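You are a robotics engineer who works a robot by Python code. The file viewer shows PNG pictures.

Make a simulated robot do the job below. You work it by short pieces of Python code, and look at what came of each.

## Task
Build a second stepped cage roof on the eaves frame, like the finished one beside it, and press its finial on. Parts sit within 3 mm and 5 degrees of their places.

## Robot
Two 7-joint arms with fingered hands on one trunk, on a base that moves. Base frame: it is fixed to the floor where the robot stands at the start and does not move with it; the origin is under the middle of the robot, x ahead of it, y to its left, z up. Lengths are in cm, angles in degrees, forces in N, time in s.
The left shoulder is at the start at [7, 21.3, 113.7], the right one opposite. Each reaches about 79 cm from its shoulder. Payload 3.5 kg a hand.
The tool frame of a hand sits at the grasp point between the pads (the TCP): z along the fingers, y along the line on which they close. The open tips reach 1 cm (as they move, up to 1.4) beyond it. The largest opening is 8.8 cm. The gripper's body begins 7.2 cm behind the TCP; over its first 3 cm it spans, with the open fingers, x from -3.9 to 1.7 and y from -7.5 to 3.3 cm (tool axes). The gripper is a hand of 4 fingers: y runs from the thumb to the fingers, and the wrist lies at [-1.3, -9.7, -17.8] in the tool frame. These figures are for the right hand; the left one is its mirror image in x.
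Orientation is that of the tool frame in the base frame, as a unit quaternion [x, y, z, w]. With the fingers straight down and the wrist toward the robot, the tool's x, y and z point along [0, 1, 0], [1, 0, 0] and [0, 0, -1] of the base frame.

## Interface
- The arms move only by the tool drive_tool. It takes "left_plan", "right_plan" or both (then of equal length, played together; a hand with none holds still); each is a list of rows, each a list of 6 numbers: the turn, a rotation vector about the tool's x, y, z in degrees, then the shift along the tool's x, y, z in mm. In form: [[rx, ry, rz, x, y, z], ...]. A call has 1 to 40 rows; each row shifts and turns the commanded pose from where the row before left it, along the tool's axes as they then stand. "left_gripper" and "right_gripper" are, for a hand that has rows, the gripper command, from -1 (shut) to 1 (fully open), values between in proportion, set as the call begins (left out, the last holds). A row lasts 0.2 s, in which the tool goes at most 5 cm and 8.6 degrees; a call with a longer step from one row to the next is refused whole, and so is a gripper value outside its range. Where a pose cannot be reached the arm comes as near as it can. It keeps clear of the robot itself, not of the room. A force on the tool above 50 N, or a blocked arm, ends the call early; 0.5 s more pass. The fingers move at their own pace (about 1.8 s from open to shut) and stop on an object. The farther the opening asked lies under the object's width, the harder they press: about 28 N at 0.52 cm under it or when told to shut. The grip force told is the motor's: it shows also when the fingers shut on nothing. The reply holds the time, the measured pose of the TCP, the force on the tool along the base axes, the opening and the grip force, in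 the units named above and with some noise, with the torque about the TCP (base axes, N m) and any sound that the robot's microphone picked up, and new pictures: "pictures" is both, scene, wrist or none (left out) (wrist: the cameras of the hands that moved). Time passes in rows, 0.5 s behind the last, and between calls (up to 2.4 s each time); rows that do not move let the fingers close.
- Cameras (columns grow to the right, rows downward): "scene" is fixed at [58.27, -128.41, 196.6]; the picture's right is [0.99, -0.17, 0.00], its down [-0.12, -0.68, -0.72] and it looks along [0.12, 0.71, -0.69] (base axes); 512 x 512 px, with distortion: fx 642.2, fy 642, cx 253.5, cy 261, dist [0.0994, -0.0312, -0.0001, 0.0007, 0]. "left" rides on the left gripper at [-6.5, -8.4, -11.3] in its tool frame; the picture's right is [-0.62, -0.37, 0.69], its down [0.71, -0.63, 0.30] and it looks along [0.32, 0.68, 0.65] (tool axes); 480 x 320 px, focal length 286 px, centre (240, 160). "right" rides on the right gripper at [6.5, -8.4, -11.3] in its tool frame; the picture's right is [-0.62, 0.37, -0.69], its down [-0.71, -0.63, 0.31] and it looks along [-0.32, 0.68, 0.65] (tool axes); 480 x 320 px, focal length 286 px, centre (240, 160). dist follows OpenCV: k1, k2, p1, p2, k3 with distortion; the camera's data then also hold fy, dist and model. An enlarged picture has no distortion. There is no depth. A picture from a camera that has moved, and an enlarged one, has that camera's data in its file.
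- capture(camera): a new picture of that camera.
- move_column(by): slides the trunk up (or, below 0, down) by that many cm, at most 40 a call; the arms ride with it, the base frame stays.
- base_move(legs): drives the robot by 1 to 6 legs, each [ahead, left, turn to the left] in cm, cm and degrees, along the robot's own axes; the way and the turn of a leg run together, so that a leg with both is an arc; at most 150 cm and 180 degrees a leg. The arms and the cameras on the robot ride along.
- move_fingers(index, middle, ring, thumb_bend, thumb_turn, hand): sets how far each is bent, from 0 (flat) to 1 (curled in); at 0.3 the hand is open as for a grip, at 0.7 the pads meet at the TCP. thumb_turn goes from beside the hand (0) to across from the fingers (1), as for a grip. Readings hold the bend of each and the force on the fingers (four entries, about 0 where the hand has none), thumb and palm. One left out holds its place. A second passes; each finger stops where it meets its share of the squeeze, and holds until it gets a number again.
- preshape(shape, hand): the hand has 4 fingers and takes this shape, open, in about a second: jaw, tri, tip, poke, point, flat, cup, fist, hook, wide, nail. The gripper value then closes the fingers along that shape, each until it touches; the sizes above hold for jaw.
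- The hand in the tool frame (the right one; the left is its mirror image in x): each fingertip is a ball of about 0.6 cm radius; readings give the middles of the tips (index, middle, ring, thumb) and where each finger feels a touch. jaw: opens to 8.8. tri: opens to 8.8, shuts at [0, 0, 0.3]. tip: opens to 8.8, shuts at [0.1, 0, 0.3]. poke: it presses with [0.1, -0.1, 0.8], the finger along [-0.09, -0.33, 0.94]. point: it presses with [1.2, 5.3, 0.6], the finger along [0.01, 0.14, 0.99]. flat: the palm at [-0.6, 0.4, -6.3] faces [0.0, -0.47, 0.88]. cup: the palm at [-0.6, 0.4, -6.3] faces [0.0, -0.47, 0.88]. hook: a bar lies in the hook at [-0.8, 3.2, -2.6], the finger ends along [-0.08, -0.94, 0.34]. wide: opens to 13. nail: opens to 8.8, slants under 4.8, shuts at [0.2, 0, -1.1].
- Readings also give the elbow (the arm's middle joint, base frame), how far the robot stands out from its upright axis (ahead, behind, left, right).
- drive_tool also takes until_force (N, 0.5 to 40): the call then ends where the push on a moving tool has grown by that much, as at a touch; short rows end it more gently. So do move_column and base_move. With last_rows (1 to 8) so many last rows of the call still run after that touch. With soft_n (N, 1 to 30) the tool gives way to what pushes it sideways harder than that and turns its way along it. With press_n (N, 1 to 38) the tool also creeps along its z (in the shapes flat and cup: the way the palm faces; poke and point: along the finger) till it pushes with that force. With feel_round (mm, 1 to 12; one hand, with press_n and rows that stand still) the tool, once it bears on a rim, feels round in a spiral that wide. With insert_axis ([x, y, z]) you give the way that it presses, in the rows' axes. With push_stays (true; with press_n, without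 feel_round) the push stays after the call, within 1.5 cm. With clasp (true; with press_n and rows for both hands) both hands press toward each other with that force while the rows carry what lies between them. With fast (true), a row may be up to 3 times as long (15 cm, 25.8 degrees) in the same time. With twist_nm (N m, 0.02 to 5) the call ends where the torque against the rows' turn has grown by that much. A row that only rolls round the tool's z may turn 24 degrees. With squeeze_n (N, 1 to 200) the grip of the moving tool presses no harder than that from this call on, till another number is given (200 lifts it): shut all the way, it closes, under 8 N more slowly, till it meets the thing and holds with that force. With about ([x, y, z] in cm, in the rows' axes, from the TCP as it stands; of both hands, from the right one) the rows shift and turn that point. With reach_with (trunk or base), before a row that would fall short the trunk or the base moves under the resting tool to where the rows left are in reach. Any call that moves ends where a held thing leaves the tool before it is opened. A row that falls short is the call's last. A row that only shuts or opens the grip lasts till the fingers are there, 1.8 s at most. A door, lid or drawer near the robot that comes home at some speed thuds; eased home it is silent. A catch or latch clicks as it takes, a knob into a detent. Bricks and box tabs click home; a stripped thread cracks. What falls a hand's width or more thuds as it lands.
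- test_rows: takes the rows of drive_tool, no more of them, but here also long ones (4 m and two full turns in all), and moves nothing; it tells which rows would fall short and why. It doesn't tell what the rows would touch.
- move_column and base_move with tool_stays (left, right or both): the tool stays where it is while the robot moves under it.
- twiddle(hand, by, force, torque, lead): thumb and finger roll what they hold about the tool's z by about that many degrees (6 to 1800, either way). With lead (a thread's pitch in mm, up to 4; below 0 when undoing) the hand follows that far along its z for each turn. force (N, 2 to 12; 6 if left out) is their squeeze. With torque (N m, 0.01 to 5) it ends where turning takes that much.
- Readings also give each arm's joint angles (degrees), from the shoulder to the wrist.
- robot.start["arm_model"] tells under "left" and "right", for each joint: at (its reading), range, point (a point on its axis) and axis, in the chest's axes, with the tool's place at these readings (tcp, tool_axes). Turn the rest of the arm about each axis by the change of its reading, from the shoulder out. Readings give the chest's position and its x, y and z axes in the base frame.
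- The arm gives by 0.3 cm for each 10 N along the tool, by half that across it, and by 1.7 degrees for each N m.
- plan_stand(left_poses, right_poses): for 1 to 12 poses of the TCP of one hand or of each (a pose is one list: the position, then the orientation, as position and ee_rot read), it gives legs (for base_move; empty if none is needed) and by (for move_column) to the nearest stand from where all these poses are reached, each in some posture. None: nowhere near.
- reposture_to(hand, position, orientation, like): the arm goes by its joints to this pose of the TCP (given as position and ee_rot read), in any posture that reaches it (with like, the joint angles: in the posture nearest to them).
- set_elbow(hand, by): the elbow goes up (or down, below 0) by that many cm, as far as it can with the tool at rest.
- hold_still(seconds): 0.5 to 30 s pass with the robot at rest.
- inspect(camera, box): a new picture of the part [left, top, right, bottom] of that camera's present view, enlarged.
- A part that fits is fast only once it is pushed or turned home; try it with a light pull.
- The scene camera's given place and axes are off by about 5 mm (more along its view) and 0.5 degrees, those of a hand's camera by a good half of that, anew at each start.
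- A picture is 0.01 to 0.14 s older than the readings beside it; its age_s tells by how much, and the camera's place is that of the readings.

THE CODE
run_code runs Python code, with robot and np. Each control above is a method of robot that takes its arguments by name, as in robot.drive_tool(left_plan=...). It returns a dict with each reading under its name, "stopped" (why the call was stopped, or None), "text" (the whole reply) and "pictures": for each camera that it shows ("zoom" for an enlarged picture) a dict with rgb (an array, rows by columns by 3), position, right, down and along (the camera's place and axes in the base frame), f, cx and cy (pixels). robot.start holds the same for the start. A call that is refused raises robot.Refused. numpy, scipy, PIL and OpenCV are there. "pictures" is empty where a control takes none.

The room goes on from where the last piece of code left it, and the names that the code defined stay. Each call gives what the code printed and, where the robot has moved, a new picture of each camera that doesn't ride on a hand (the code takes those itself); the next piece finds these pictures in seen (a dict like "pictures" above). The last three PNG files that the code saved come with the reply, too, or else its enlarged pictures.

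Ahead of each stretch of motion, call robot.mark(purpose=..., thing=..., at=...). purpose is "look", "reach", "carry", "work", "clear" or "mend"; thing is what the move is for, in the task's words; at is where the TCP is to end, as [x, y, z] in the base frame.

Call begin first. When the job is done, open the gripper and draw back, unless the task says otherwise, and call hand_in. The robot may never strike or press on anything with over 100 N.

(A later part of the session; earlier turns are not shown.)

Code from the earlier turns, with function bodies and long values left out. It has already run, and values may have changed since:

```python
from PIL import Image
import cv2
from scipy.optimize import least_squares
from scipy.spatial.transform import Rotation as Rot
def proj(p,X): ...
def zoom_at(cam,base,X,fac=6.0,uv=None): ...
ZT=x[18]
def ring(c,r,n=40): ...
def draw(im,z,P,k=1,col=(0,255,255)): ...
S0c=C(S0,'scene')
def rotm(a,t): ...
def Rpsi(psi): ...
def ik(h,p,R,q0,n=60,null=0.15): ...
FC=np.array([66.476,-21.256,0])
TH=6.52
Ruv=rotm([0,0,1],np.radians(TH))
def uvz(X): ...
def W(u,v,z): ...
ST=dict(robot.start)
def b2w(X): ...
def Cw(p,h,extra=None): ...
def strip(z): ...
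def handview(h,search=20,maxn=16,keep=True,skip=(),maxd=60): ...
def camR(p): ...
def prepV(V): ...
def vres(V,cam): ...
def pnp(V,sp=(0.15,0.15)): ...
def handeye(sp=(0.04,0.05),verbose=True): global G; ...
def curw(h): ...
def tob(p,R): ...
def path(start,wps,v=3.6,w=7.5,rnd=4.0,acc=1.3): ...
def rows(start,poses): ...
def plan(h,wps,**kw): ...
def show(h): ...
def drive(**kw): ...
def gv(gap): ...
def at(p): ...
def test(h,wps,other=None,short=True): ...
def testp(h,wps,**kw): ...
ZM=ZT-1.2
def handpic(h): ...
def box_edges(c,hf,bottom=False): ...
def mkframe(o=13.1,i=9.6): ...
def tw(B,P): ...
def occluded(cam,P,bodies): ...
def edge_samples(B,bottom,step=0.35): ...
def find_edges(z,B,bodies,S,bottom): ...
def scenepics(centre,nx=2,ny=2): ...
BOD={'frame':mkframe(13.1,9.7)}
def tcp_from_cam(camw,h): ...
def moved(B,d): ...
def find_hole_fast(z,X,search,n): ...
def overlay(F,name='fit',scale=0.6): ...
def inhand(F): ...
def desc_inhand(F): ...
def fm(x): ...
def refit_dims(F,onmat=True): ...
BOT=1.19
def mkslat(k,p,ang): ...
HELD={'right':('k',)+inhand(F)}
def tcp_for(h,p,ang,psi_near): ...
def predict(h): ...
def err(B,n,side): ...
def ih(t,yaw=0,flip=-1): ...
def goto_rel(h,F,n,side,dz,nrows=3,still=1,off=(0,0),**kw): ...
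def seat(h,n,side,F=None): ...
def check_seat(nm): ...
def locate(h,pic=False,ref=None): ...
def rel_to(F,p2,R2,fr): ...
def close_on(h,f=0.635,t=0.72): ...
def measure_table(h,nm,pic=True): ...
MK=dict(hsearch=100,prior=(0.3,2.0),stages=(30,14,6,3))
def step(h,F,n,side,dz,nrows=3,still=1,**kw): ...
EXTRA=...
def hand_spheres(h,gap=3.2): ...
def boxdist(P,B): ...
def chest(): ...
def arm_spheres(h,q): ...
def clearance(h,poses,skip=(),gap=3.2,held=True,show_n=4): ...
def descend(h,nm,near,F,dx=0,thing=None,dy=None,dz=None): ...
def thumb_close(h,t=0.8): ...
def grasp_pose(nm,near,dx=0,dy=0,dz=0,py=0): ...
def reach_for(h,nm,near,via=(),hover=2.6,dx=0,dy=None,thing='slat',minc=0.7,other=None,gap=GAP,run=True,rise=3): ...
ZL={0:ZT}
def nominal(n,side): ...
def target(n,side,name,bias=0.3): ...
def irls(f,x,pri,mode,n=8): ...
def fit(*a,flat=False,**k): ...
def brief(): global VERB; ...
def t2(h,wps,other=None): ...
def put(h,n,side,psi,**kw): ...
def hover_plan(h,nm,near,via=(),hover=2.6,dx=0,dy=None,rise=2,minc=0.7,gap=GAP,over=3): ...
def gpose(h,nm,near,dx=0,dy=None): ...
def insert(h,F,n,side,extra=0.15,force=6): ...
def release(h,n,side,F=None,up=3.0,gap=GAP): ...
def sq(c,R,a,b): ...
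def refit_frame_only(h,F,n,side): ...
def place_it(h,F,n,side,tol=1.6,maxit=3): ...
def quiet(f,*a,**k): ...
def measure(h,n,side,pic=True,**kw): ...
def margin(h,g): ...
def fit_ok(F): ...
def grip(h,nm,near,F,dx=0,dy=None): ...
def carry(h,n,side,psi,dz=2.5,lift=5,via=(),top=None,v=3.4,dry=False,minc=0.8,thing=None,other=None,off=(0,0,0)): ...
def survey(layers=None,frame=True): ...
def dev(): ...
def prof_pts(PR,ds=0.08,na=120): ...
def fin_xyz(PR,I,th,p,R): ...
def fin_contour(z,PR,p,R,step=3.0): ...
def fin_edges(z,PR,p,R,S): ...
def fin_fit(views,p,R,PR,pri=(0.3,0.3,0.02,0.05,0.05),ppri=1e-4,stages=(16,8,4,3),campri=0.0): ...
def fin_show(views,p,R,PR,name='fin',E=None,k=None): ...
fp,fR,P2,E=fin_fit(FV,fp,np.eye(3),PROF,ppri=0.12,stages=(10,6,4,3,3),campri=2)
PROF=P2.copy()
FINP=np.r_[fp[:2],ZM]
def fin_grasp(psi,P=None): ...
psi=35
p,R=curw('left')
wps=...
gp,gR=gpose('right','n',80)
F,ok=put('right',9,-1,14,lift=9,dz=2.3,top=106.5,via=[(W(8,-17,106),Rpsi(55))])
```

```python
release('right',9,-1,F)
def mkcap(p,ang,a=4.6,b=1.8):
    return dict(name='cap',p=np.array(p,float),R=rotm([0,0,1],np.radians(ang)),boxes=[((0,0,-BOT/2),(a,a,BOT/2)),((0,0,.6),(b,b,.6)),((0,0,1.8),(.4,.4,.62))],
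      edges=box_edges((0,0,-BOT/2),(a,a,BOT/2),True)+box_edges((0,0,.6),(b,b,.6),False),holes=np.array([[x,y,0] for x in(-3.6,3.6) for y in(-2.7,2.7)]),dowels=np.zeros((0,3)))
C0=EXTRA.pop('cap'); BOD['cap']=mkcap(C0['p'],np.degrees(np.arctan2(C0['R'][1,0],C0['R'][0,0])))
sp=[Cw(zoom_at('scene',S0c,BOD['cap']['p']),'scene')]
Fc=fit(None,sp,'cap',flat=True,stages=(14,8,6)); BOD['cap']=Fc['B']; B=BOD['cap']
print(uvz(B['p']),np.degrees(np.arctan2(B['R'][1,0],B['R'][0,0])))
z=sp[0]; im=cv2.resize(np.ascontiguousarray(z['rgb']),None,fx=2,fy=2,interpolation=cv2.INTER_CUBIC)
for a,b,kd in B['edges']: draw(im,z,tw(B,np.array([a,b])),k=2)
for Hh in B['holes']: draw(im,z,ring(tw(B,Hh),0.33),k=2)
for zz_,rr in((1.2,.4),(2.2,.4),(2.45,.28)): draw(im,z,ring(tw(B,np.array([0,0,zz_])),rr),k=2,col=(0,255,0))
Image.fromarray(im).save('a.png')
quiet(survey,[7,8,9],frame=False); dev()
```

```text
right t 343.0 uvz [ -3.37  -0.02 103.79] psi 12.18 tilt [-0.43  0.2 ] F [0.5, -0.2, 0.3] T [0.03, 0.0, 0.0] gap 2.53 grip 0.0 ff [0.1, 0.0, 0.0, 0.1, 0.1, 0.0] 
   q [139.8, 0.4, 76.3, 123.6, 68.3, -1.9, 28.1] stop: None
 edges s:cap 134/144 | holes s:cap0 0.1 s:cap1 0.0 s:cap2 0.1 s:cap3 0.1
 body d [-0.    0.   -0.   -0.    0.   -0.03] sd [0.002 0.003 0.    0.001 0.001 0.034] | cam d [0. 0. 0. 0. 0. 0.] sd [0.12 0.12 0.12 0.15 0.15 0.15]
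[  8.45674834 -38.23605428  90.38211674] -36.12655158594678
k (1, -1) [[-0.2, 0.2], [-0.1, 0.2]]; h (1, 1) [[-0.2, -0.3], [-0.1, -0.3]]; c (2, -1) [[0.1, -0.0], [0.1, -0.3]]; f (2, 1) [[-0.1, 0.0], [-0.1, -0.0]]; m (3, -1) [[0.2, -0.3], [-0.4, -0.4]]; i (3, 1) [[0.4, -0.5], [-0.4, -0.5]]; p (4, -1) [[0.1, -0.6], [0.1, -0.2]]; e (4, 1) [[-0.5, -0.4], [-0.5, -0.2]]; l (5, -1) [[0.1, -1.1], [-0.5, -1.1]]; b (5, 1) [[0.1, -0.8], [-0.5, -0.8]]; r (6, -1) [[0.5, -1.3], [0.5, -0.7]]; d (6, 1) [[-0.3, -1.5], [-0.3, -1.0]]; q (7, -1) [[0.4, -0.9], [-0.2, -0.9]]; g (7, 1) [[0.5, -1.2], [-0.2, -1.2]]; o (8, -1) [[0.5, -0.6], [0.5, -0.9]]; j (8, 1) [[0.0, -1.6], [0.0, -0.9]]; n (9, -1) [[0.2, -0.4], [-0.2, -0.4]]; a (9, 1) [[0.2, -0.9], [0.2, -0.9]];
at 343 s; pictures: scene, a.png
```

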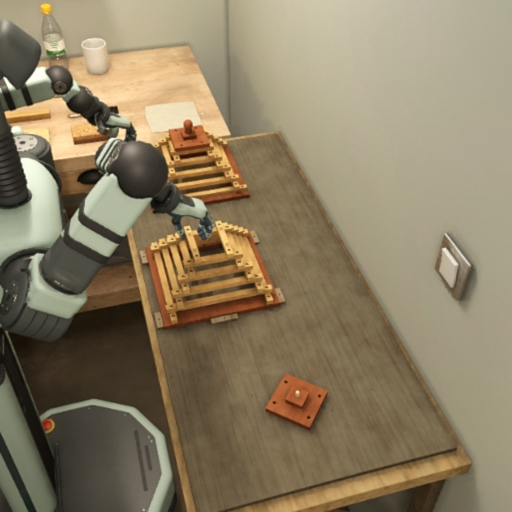

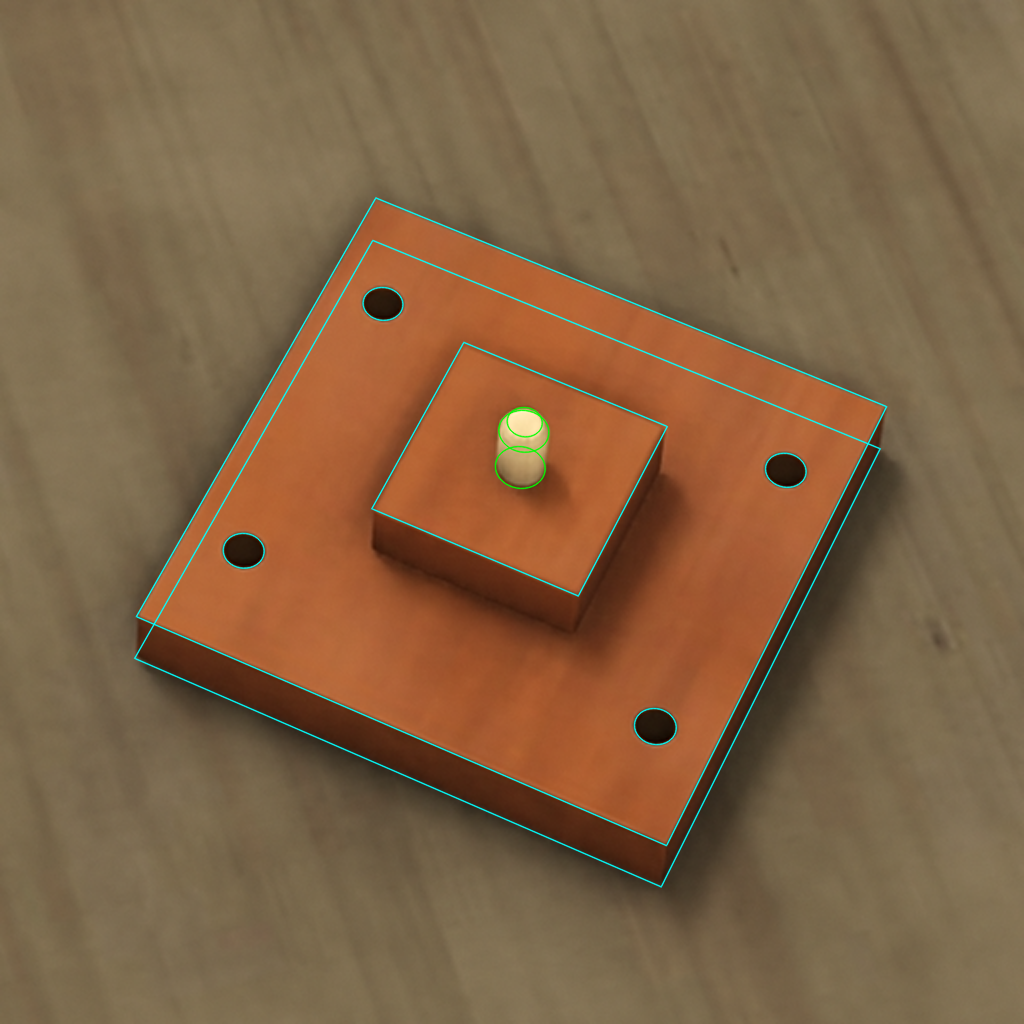

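```python
def cap_grasp(near,dx=-0.15,dy=0.35,dz=-0.03):
    B=BOD['cap']; a=np.degrees(np.arctan2(B['R'][1,0],B['R'][0,0])); psi=min([a+90*k for k in range(-3,4)],key=lambda x:abs(x-near)); R=Rpsi(psi)
    return B['p']+[0,0,1.2+dz]+R@[dx,dy,0],R
p,R=curw('right')
for near,pp in((-36,6.5),(54,96.5)):
    gp,gR=cap_grasp(near); print(near,margin('right',(gp,gR)),margin('right',(W(0,0,ZL[10]+1.2),Rpsi(pp))),margin('right',(W(0,0,ZL[10]+5),Rpsi(pp))))
    wps=[(p+[0,0,1.5],R),(W(6,-18,105),Rpsi(10 if near<0 else 35)),(gp+[0,0,7],gR),(gp+[0,0,3],gR)]
    print(testp('right',wps+[(gp,gR)])); ps=path((p,R),wps); clearance('right',ps,gap=4.8,show_n=6)
```

```text
-36 (array([132.,  36.,  24., 112.,  55.,  18.,  17.]), np.float64(0.0), np.float64(29.3)) (array([143.,  -4.,  67., 116.,  61.,  -4.,  28.]), np.float64(0.0), np.float64(19.2)) (array([148.,  -1.,  69., 114.,  62., -10.,  24.]), np.float64(0.0), np.float64(21.6))
(17, 'every row is in reach')
 clear: cap (2.0, 'thumb', 15); a (2.4, 'tip', 2); n (2.5, 'thumb', 2); o (3.4, 'thumb', 2); j (4.5, 'tip', 0); q (4.6, 'thumb', 2) of 16
54 (array([ 119.,   69.,   48.,   94.,   38.,  -22., -104.]), np.float64(0.0), np.float64(45.7)) (array([122.,  24.,  70., 107.,  34., -26., -80.]), np.float64(0.0), np.float64(37.2)) (array([126.,  24.,  72., 105.,  36., -31., -78.]), np.float64(0.0), np.float64(39.3))
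(17, 'every row is in reach')
 clear: cap (2.0, 'thumb', 15); a (2.5, 'tip', 2); n (2.6, 'thumb', 2); o (3.3, 'tip', 3); j (4.4, 'tip', 0); q (4.6, 'thumb', 2) of 16
at 343 s; pictures: scene
```

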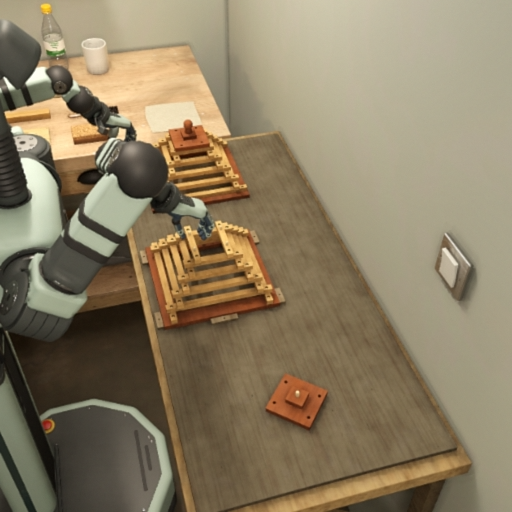

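```python
gp,gR=cap_grasp(-36); p,R=curw('right')
wps=[(p+[0,0,1.5],R),(W(6,-18,105),Rpsi(5)),(gp+[0,0,7],gR),(gp+[0,0,2.8],gR)]
print(testp('right',wps+[(gp,gR)]))
robot.mark(purpose='reach',thing='cap',at=at(gp))
drive(right_plan=plan('right',wps)+[[0.]*6],right_gripper=gv(4.9)); show('right'); print(ST['right_fingertips'])
F=locate('right',pic=True); print('target',uvz(gp))
```

```text
(17, 'every row is in reach')
right t 346.5 uvz [  8.75 -38.62  93.97] psi -35.94 tilt [-0.15  0.05] F [0.3, -0.1, -0.7] T [0.02, 0.02, 0.02] gap 4.8 grip 0.1 ff [0.0, 0.0, 0.0, 0.0, 0.1, 0.1] 
   q [131.6, 43.4, 35.6, 113.1, 66.3, 18.1, 13.4] stop: None
[[0.49, 3.06, 0.3], [-0.9, 3.0, 0.34], [-2.39, 3.05, 0.02], [-0.03, -3.06, 0.29]]
 edges h:cap 97/116 | holes h:cap0 1.0 h:cap1 0.8 h:cap2 0.4 h:cap3 0.7
 body d [0. 0. 0. 0. 0. 0.] sd [0.3 0.3 0.3 1.  1.  1. ] | cam d [ 0.23  0.17  0.04  0.15  0.23 -0.04] sd [0.02 0.02 0.01 0.05 0.07 0.04]
 tcp by vision [  8.58 -38.79  94.11] psi -35.92 tilt [-0.15  0.2 ]
target [  8.61256869 -38.58350215  91.55211674]
at 347 s; pictures: scene, fit.png
```

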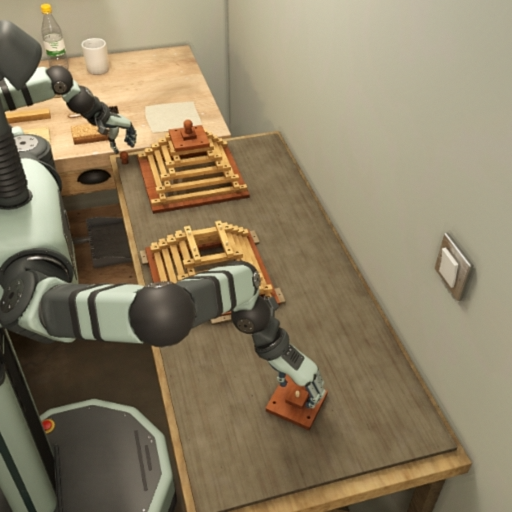

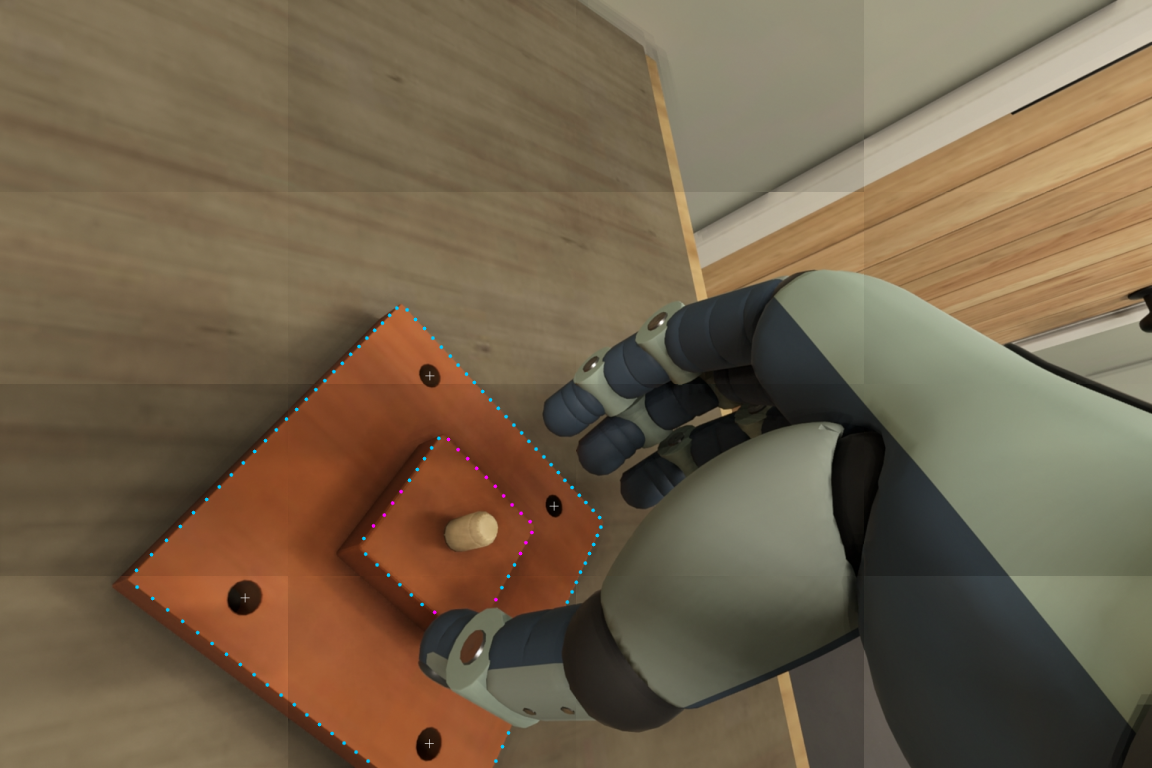

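```python
B=BOD['cap']; e=[x for x in F['EO'] if x[4]=='cap'][0][3]; Pb=(e['P']-B['p'])@B['R']; kb=Pb[:,2]>1.0
def fb(x):
    Q=Pb[kb]*[x[0]/1.8,x[0]/1.8,x[1]/1.2]; return ((proj(F['cam'],tw(B,Q))-e['uv'][kb])*e['n'][kb]).sum(1)
s=least_squares(fb,[1.8,1.2],loss='cauchy'); print(s.x,abs(s.fun).mean())
CB_,CH_=s.x
def mkcap(p,ang,a=4.6):
    b,hh=CB_,CH_
    return dict(name='cap',p=np.array(p,float),R=rotm([0,0,1],np.radians(ang)),boxes=[((0,0,-BOT/2),(a,a,BOT/2)),((0,0,hh/2),(b,b,hh/2)),((0,0,1.8),(.4,.4,.62))],
      edges=box_edges((0,0,-BOT/2),(a,a,BOT/2),True)+box_edges((0,0,hh/2),(b,b,hh/2),False),holes=np.array([[x,y,0] for x in(-3.6,3.6) for y in(-2.7,2.7)]),dowels=np.zeros((0,3)))
BOD['cap']=mkcap(B['p'],np.degrees(np.arctan2(B['R'][1,0],B['R'][0,0])))
d=F['tcp'][0][2]-gp[2]; n=4; fr=np.sin(np.arange(1,n+1)/n*np.pi/2)
drive(right_plan=rel_to(F,gp,gR,fr)+[[0.]*6],squeeze_n=8); show('right')
F=locate('right'); print(F['tcp'][1].T@(BOD['cap']['p']+[0,0,1.2]-F['tcp'][0]))
```

```text
[1.79418649 1.15155341] 0.7245516332343425
right t 347.6 uvz [  8.81 -38.42  91.71] psi -36.35 tilt [-0.1  -0.05] F [-0.4, -0.5, -0.2] T [0.01, 0.0, -0.03] gap 4.8 grip 0.0 ff [0.0, 0.0, 0.1, 0.0, 0.0, 0.0] 
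   q [127.7, 42.1, 34.9, 112.2, 64.2, 20.6, 15.2] stop: None
 edges h:cap 93/93 | holes h:cap0 0.9 h:cap1 0.9 h:cap3 0.8
 body d [0. 0. 0. 0. 0. 0.] sd [0.3 0.3 0.3 1.  1.  1. ] | cam d [ 0.17  0.12 -0.04 -0.04  0.24  0.03] sd [0.03 0.01 0.01 0.05 0.09 0.05]
 tcp by vision [  8.67 -38.56  91.7 ] psi -36.40 tilt [-0.13  0.15]
[ 0.09588051 -0.37762568  0.11610169]
at 348 s; pictures: scene, 3106_zoom.png, 3107_zoom.png, 3108_zoom.png
```

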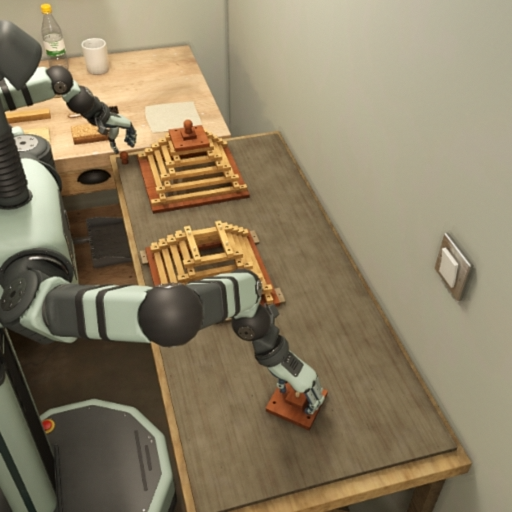

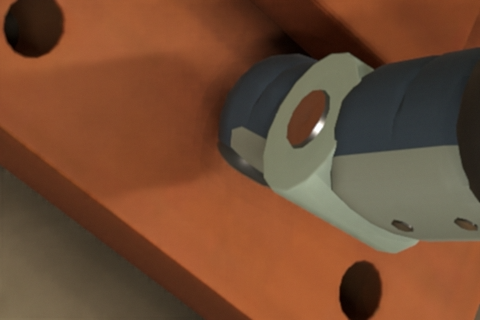

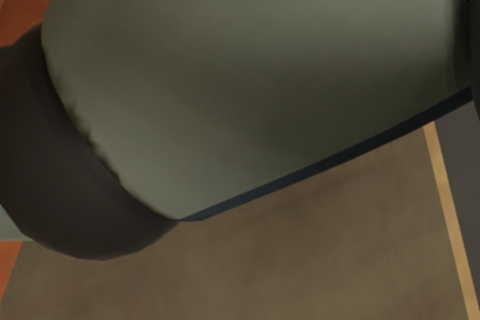

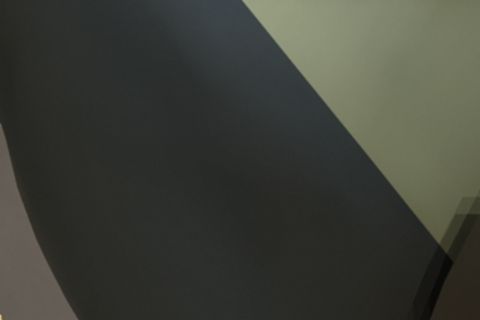

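```python
drive(right_plan=[[0,0,0,0,0,2.0]]+[[0.]*6]*5,right_gripper=gv(2.95),squeeze_n=8); show('right'); print(ST['right_fingertips'],ST['right_bend'],ST.get('right_touch'))
def measure_cap_table():
    hp=handpic('right'); sp=[Cw(zoom_at('scene',S0c,BOD['cap']['p']),'scene')]
    F=fit(hp,sp,'cap',hsearch=60,stages=(24,12,6,3)); F['hpic']=hp; BOD['cap']=F['B']; HELD['right']=('cap',)+inhand(F); overlay(F); desc_cap(F); return F
def desc_cap(F):
    t,Rr=inhand(F); print(' in hand: pos',t.round(2),'rot',np.degrees(Rot.from_matrix(Rr@np.array([[0,1,0],[1,0,0],[0,0,-1.]]).T).as_rotvec()).round(2))
F=measure_cap_table()
```

```text
right t 348.9 uvz [  8.94 -38.32  91.42] psi -36.35 tilt [-0.1  -0.05] F [0.0, 0.1, 0.1] T [-0.01, 0.0, -0.05] gap 3.26 grip 8.3 ff [3.9, 2.0, 0.0, 0.0, 5.8, 0.0] 
   q [127.4, 42.0, 34.8, 112.3, 64.0, 20.9, 15.3] stop: None
[[0.58, 2.24, 0.38], [-0.9, 2.25, 0.31], [-2.36, 1.78, -0.02], [0.03, -2.18, 0.21]] [0.55, 0.55, 0.59, 0.56, 1.0] [[0.51, 1.83, 0.29], [-0.92, 1.9, 0.31], None, [0.06, -1.82, 0.19]]
 edges h:cap 121/121 s:cap 89/91 | holes h:cap0 1.3 h:cap1 1.3 h:cap3 0.4 s:cap0 0.2 s:cap2 0.2
 body d [ 0.12  0.07 -0.17  0.06  0.16 -0.14] sd [0.012 0.039 0.061 0.118 0.103 0.062] | cam d [ 0.04  0.1  -0.03  0.08  0.12  0.09] sd [0.07 0.02 0.02 0.07 0.12 0.1 ]
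 in hand: pos [ 0.12 -0.22  1.08] rot [-0.11  0.01 -0.1 ]
at 349 s; pictures: scene, fit.png
```

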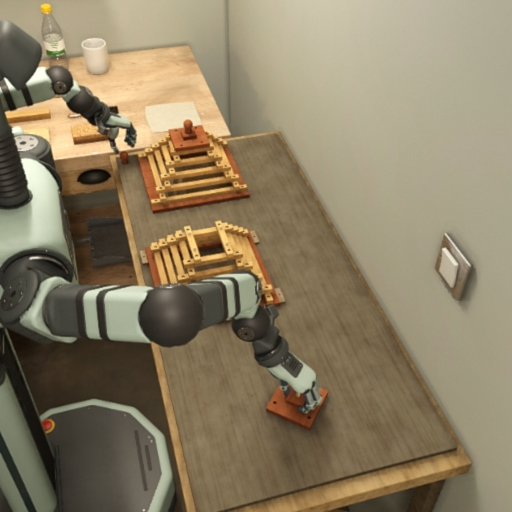

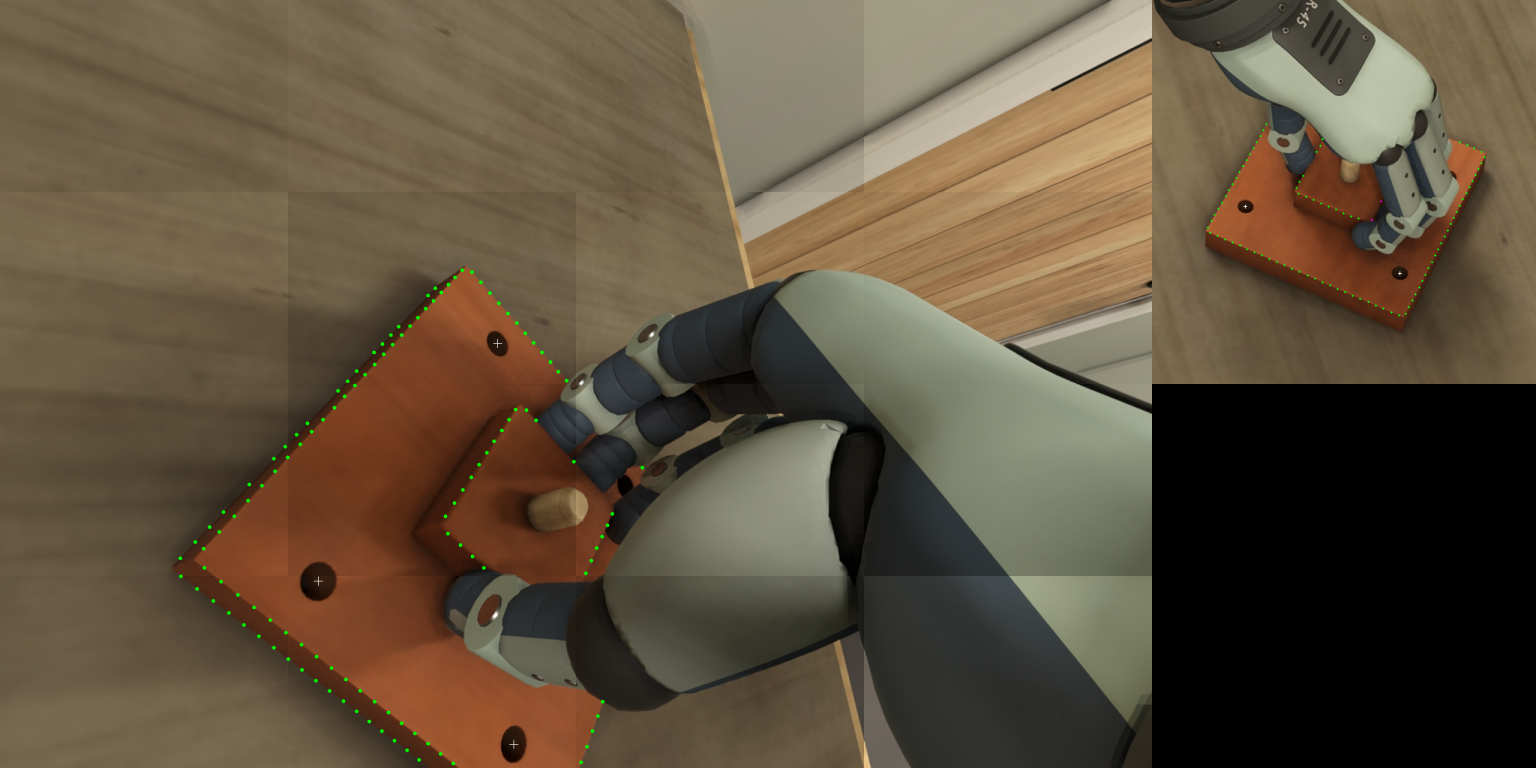

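```python
_nominal,_target,_err,_measure=nominal,target,err,measure
def top_dowels(): return np.vstack([tw(B,B['dowels']) for B in BOD.values() if B.get('placed',(None,))[0]==9])
def nominal(n,side): return (np.r_[FC[:2],ZL[10]],TH) if n==10 else _nominal(n,side)
def target(n,side,name,bias=0.3):
    if n!=10: return _target(n,side,name,bias)
    D=top_dowels()[:,:2]; c=D.mean(0); q=(D-c)@Ruv[:2,:2]; hn=np.sign(q)*[3.6,2.7]
    a=np.arctan2((hn[:,0]*q[:,1]-hn[:,1]*q[:,0]).sum(),(hn*q).sum())
    return np.r_[c,ZL[10]],TH+np.degrees(a)
def err(B,n,side):
    if n!=10: return _err(B,n,side)
    Hs=tw(B,B['holes']-[0,0,1.2]); D=top_dowels(); D[:,2]=ZL[10]-1.2
    E=np.array([(Hs[np.argmin(np.linalg.norm((Hs-d)[:,:2],axis=1))]-d)@Ruv for d in D])
    print(' hole errors mm:',' '.join('%s%s'%(np.sign(uvz(d)[:2]).astype(int),(10*e).round(1)) for d,e in zip(D,E))); return E
def measure(h,n,side,pic=True,**kw):
    if n!=10: return _measure(h,n,side,pic,**kw)
    predict(h); quiet(survey,[7,8,9],frame=False); hp=handpic(h); B=BOD['cap']; sp=[Cw(zoom_at('scene',S0c,B['p']),'scene')]
    kw.setdefault('camprior',(0.25,0.15))
    F=fit(hp,sp,'cap',**kw); F['hpic']=hp; BOD['cap']=F['B']; HELD[h]=('cap',)+inhand(F); desc_cap(F); F['E']=err(F['B'],n,side)
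    if pic: overlay(F)
    return F
quiet(survey,[7,8,9],frame=False)
print(uvz(top_dowels()).round(2)); tp,ta=target(10,0,'cap'); print(uvz(tp),ta)
kwc=dict(lift=10,dz=2.3,top=108.5,via=[(W(6,-20,107.5),Rpsi(-10))],v=3.2)
carry('right',10,0,6.5,dry=True,**kwc)
hp_,hR=tcp_for('right',tp+[0,0,2.3],ta,6.5); p0,R0_=curw('right')
ps=path((p0,R0_),[(p0+[0,0,10],R0_)]+kwc['via']+[(np.r_[hp_[:2],108.5],hR),(hp_,hR)],v=3.2); _,t,Rr=HELD['right']
Pc=np.array([[x,y,-1.2] for x in np.linspace(-4.6,4.6,9) for y in np.linspace(-4.6,4.6,9)])
print([round(min(boxdist((Pc@Rr.T+t)@R.T+p,b).min() for k,b in BOD.items() if k!='cap'),1) for p,R in ps])
```

```text
[[  3.62  -2.79 101.18]
 [  3.62   2.61 101.18]
 [ -3.59  -2.73 101.18]
 [ -3.61   2.67 101.18]]
[  0.00857336  -0.06355481 102.37712408] 6.266988834454884
(20, 'every row is in reach')
 clear: a (3.3, 'tip', 17); n (3.9, 'thumb', 17); o (4.7, 'tip', 17); j (5.4, 'tip', 17) of 18
not run []
[np.float64(18.5), np.float64(18.6), np.float64(19.1), np.float64(19.2), np.float64(18.4), np.float64(16.8), np.float64(15.0), np.float64(13.3), np.float64(11.7), np.float64(9.9), np.float64(7.9), np.float64(6.0), np.float64(4.7), np.float64(3.9), np.float64(3.7), np.float64(3.9), np.float64(3.7), np.float64(2.1), np.float64(1.3)]
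at 349 s; pictures: scene, 3137_zoom.png, 3138_zoom.png, 3139_zoom.png
```

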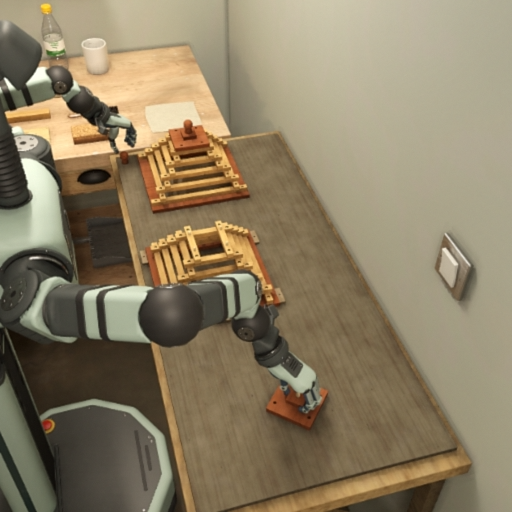

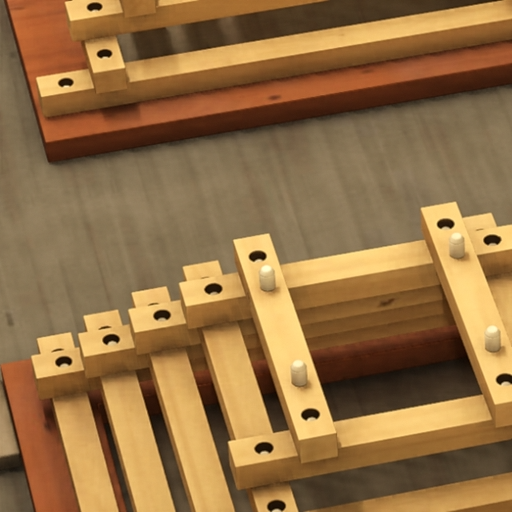

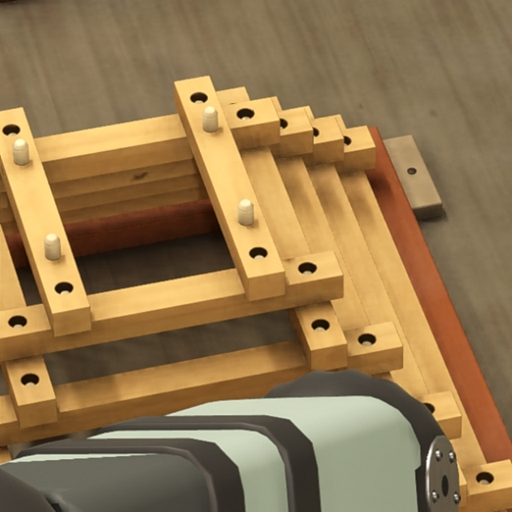

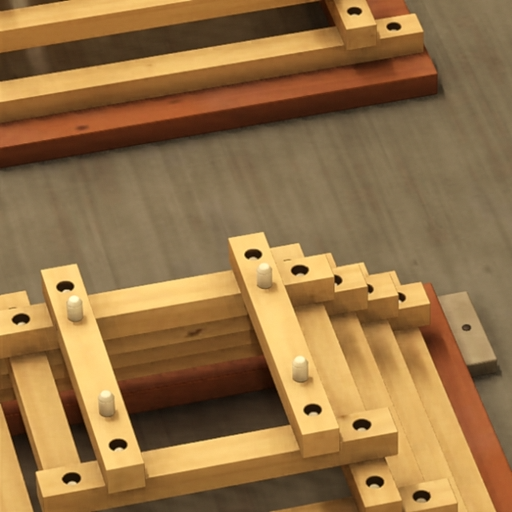

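```python
def measure(h,n,side,pic=True,**kw):
    if n!=10: return _measure(h,n,side,pic,**kw)
    predict(h); hp=handpic(h); B=BOD['cap']; sp=[Cw(zoom_at('scene',S0c,B['p']),'scene')]
    kw.setdefault('camprior',(0.25,0.15))
    F=fit(hp,sp,'cap',**kw); F['hpic']=hp; BOD['cap']=F['B']; HELD[h]=('cap',)+inhand(F); desc_cap(F); F['E']=err(F['B'],n,side)
    if pic: overlay(F)
    return F
r=carry('right',10,0,6.5,thing='cap',**kwc)
F=measure('right',10,0,**MK); print(fit_ok(F))
```

```text
(20, 'every row is in reach')
 clear: a (3.3, 'tip', 17); n (3.9, 'thumb', 17); o (4.7, 'tip', 17); j (5.4, 'tip', 17) of 18
right t 353.2 uvz [ -0.23  -0.15 105.69] psi 6.32 tilt [-0.16 -0.01] F [0.0, -0.1, -0.6] T [0.01, 0.0, -0.02] gap 3.12 grip 7.8 ff [4.1, 2.4, 0.1, 0.0, 6.6, 0.0] 
   q [146.5, -2.4, 68.5, 115.9, 62.0, -8.4, 27.1] stop: None
   [[0.58, 2.24, 0.38], [-0.92, 2.17, 0.29], [-2.3, 1.66, 0.0], [-0.03, -2.23, 0.23]] [0.56, 0.55, 0.6, 0.56, 1.0]
 edges h:frame 34/35 h:h 8/11 h:f 65/65 h:i 9/10 h:e 58/66 h:b 12/13 h:l 7/13 h:d 21/52 h:g 3/13 h:q 34/34 h:j 37/37 h:a 9/9 h:n 11/11 h:cap 119/125 s:cap 95/103 | holes h:b1 1.2 h:g1 1.6 h:j0 1.6 h:cap0 0.7 h:cap1 0.5 h:cap3 0.8 s:cap0 0.2 s:cap1 0.3 s:cap2 0.4
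 body d [0.12 0.02 0.18 0.03 0.26 0.04] sd [0.002 0.003 0.004 0.048 0.044 0.027] | cam d [ 0.13 -0.08 -0.05  0.08  0.28 -0.02] sd [0.01 0.01 0.   0.02 0.02 0.02]
 in hand: pos [ 0.14 -0.29  1.08] rot [-0.   -0.14 -0.22]
 hole errors mm: [ 1 -1][-3.6  0.7 23.9] [1 1][-3.6  0.7 24. ] [-1 -1][-3.6  0.2 24.3] [-1  1][-3.3  0.2 24.4]
True
at 353 s; pictures: scene, fit.png
```

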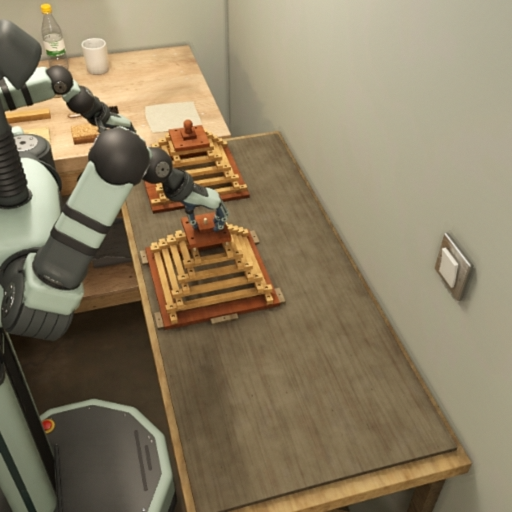

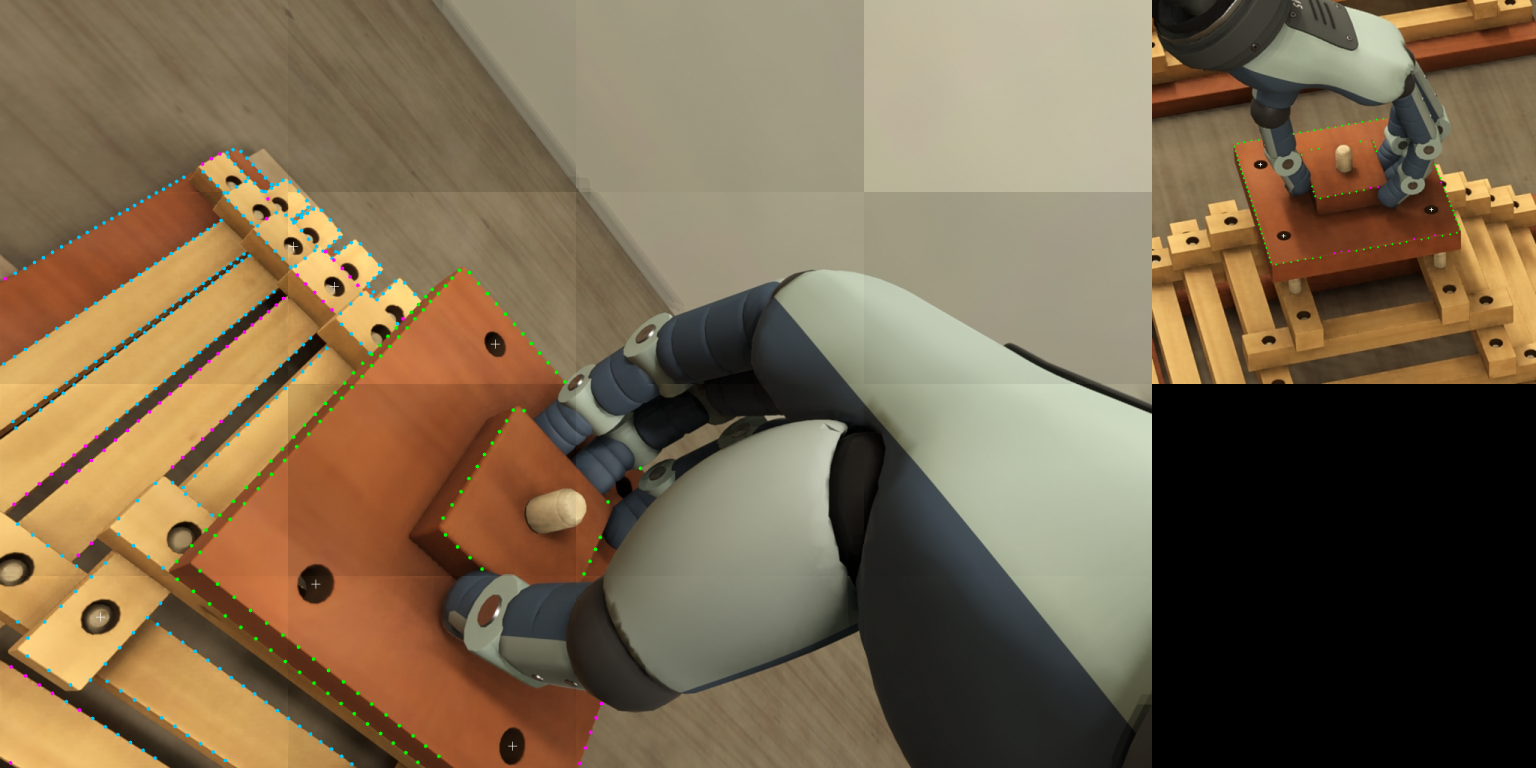

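```python
F,ok=place_it('right',F,10,0,tol=1.0)
```

```text
move [-0.31 -0.08  0.19 -0.42  3.43 11.64]
right t 354.1 uvz [  0.24  -0.14 104.52] psi 6.16 tilt [ 0.33 -0.14] F [0.0, 0.7, -2.5] T [0.0, -0.02, -0.03] gap 3.12 grip 8.3 ff [4.2, 2.4, 0.0, 0.1, 6.6, 0.0] 
   q [145.2, -3.4, 67.2, 116.1, 61.5, -6.2, 27.8] stop: None
   [[0.58, 2.24, 0.38], [-0.92, 2.17, 0.29], [-2.3, 1.66, 0.0], [-0.03, -2.23, 0.23]] [0.56, 0.55, 0.6, 0.56, 1.0]
 edges h:frame 31/32 h:h 10/11 h:f 61/61 h:i 10/11 h:e 56/63 h:b 12/13 h:l 0/6 h:d 20/49 h:g 3/13 h:q 26/26 h:j 36/37 h:a 7/8 h:n 10/10 h:cap 120/125 s:cap 99/103 | holes h:b1 1.2 h:g1 1.7 h:j0 1.6 h:cap0 0.7 h:cap1 0.6 h:cap3 0.9 s:cap0 0.3 s:cap1 0.4
 body d [ 0.13 -0.05  0.17  0.24  0.35  0.03] sd [0.002 0.003 0.004 0.048 0.047 0.028] | cam d [ 0.19  0.   -0.09  0.11  0.32 -0.12] sd [0.01 0.01 0.01 0.02 0.02 0.02]
 in hand: pos [ 0.14 -0.29  1.08] rot [ 0.03 -0.11 -0.21]
 hole errors mm: [ 1 -1][ 0.6  0.2 12.3] [1 1][ 0.7  0.2 12.3] [-1 -1][ 0.7 -0.2 12.3] [-1  1][ 1.  -0.2 12.3]
 worst 1.05 mm, grip drift 0.04 deg
 move [-0.    0.04  0.14 -0.   -0.76 -0.19]
right t 354.8 uvz [  0.14  -0.31 104.51] psi 6.23 tilt [ 0.33 -0.14] F [0.4, 0.4, -0.8] T [0.03, 0.01, 0.02] gap 3.12 grip 8.4 ff [4.1, 2.4, 0.0, 0.1, 6.7, 0.0] 
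   q [145.2, -3.4, 67.2, 116.3, 61.5, -6.1, 28.0] stop: None
   [[0.58, 2.24, 0.38], [-0.92, 2.17, 0.29], [-2.3, 1.66, 0.0], [-0.03, -2.23, 0.23]] [0.56, 0.55, 0.6, 0.56, 1.0]
 edges h:frame 29/30 h:h 8/11 h:f 62/62 h:i 10/11 h:e 54/64 h:b 11/12 h:l 0/9 h:d 22/51 h:g 4/13 h:q 29/29 h:j 35/36 h:a 8/8 h:n 11/11 h:cap 118/125 s:cap 100/104 | holes h:b1 1.2 h:g1 1.7 h:j0 1.7 h:cap0 0.5 h:cap1 0.4 h:cap3 0.8 s:cap0 0.2 s:cap1 0.3 s:cap2 0.5
 body d [0.14 0.08 0.1  0.15 0.25 0.02] sd [0.002 0.003 0.004 0.047 0.044 0.027] | cam d [ 0.07 -0.02 -0.15  0.09  0.26 -0.05] sd [0.01 0.01 0.   0.02 0.02 0.02]
 in hand: pos [ 0.14 -0.29  1.08] rot [ 0.02 -0.14 -0.22]
 hole errors mm: [ 1 -1][-0.1 -0.2 11.6] [1 1][-0.1 -0.2 11.5] [-1 -1][-0.  -0.7 11.6] [-1  1][ 0.2 -0.7 11.5]
 worst 0.72 mm, grip drift 0.04 deg
  >> ["stopped in row 9 (right hand): the force on the tool changed by as much as was asked; the commanded pose now lies on the row's line, as far along as the tool got"]
right t 357.2 uvz [  0.29  -0.09 103.38] psi 5.67 tilt [ 0.34 -0.31] F [0.5, -0.3, 2.7] T [-0.02, -0.01, 0.0] gap 2.72 grip 5.2 ff [2.5, 1.6, 0.1, 0.1, 3.9, 0.1] 
   q [142.8, -4.4, 67.3, 116.1, 62.7, -4.2, 29.1] stop: stopped in row 9 (right hand): the force on the tool changed by as much as was asked; the commanded pose now lies on the row's line, as far along as the tool got
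 edges h:frame 25/30 h:h 8/11 h:f 63/63 h:i 9/11 h:e 44/65 h:b 12/13 h:d 21/46 h:g 3/12 h:q 26/26 h:j 28/35 h:a 0/2 h:n 3/3 h:cap 106/122 s:cap 97/101 | holes h:b1 1.2 h:g1 2.2 h:j0 1.8 h:cap0 1.0 h:cap1 1.0 h:cap3 0.9 s:cap0 0.3 s:cap1 0.2
 body d [ 0.11 -0.07  0.09  0.58  0.47  0.63] sd [0.003 0.003 0.004 0.049 0.049 0.029] | cam d [ 0.25 -0.14 -0.01  0.08  0.36 -0.15] sd [0.01 0.01 0.01 0.02 0.02 0.02]
 in hand: pos [ 0.06 -0.26  1.08] rot [ 0.11  0.1  -0.78]
 hole errors mm: [ 1 -1][0.8 0.6 0.1] [1 1][0.8 0.6 0.2] [-1 -1][ 0.9 -0.   0.2] [-1  1][ 1.1 -0.   0.3]
 SEATED
at 357 s; pictures: scene, fit.png
```

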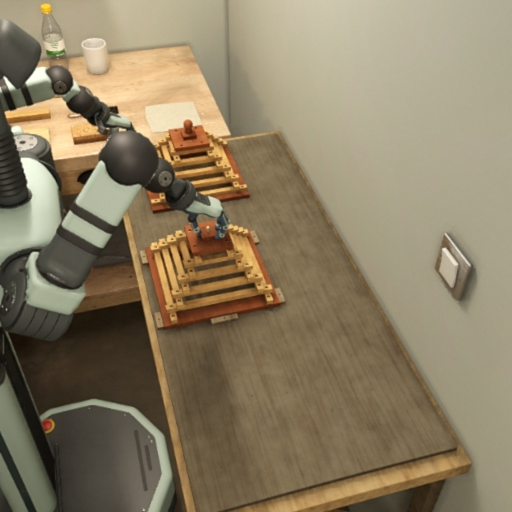

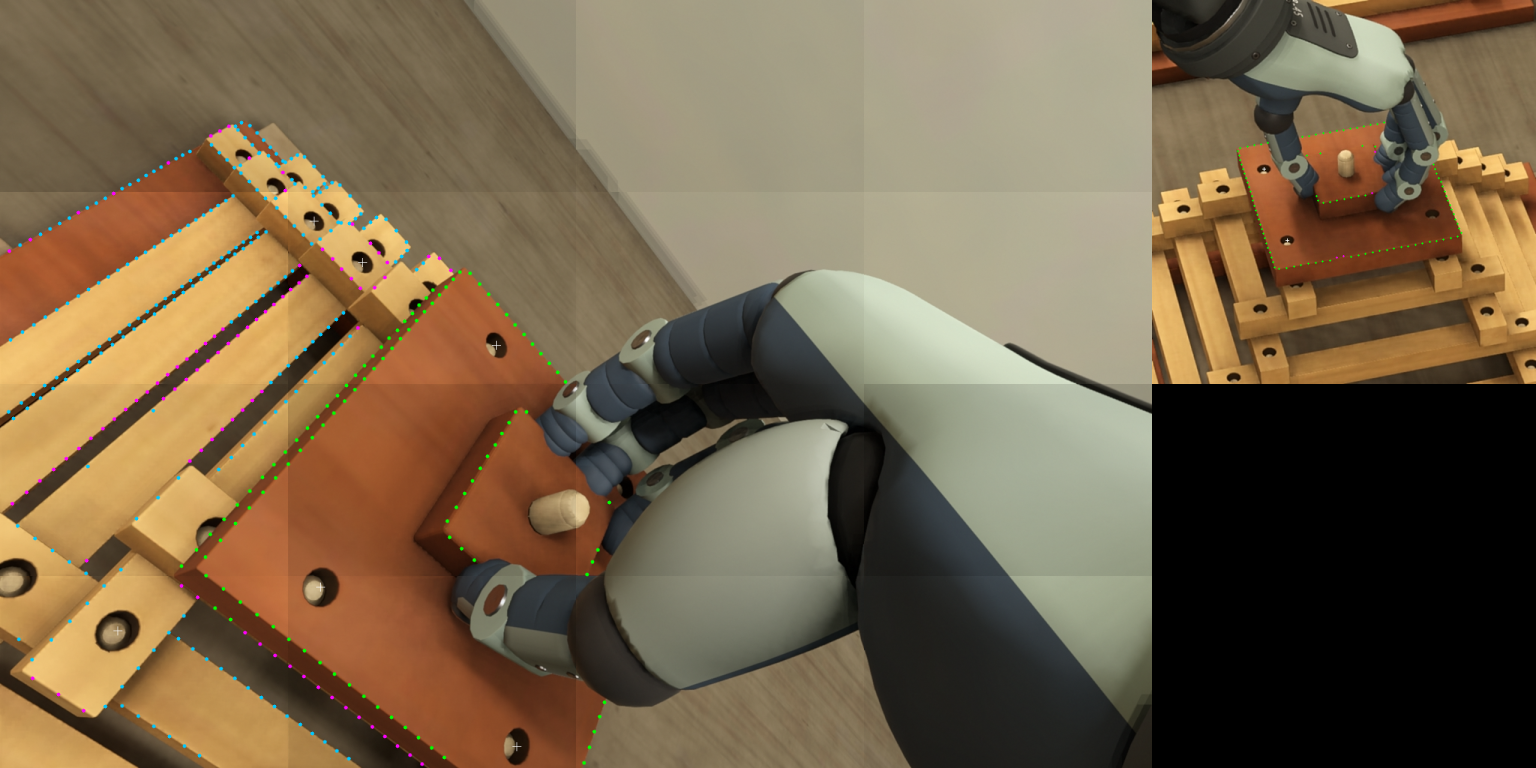

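```python
p,R=curw('right'); cp,cR=chest()
Pk=np.array([W(a,b,ZT) for a in(-13,-6,0,6,13) for b in(-13,-6)]); cs=S0c['position']
for pk,psi in ((W(0,-50,100),-20),(W(8,-48,99),-10),(W(10,-44,98),20),(W(5,-45,98),40)):
    wps=[(p+[0,0,4.5],R),(W(4,-20,107),Rpsi(5+psi*0.3)),(pk,Rpsi(psi))]; ps=path((p,R),wps); q=np.array(ST['right_joint angles'],float)
    for pp,RR in ps: q,e,mg,_=ik('right',cR.T@(pp-cp),cR.T@RR,q,n=22,null=0.05)
    AS=arm_spheres('right',q); d=(Pk-cs)/np.linalg.norm(Pk-cs,axis=1)[:,None]
    dist=np.linalg.norm(np.cross((AS[:,:3]-cs)[:,None],d[None]),axis=2)-AS[:,3:]
    print(uvz(pk),psi,testp('right',wps),q.round(0),dist.min(0).round(1))
hp=handpic('left'); camL=Cw(hp,'left'); zs_=Cw(zoom_at('scene',S0c,FINP+[0,0,2]),'scene')
fin_show([camL,zs_],FINP,np.eye(3),PROF); Image.fromarray(cv2.resize(hp['rgb'],None,fx=.5,fy=.5,interpolation=cv2.INTER_AREA)).save('a.png')
```

```text
[ -0. -50. 100.] -20 (19, 'right hand would fall short: row 17, 18 (row 17: joint 1, 5 at its end (1 is at the shoulder); short by 0.6 cm and 0.0 degrees; another posture of the arm reaches the last pose; with reach_with the robot looks for a place from which the rows are in reach)') [150.  91.  52. 118.  84.  20. -40.] [ 0.6  3.4 -0.6  2.7  1.9  4.   5.4  6.6  9.5 10.1]
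[  8. -48.  99.] -10 (18, 'every row is in reach') [148.  73.  34. 104.  59.  11. -48.] [ 1.9  5.1  0.8  4.1 -0.1  3.3  0.3  3.3  3.7  5.3]
[ 10. -44.  98.] 20 (17, 'every row is in reach') [139.  72.  40.  98.  48.  -6. -77.] [3.1 6.5 2.6 6.  2.2 5.6 1.8 5.1 3.8 6.2]
[  5. -45.  98.] 40 (17, 'every row is in reach') [ 141.   82.   45.   98.   58.  -18. -103.] [5.7 9.  5.1 8.4 4.5 7.9 5.1 8.2 7.5 9.7]
at 357 s; pictures: scene, fin.png, a.png
```

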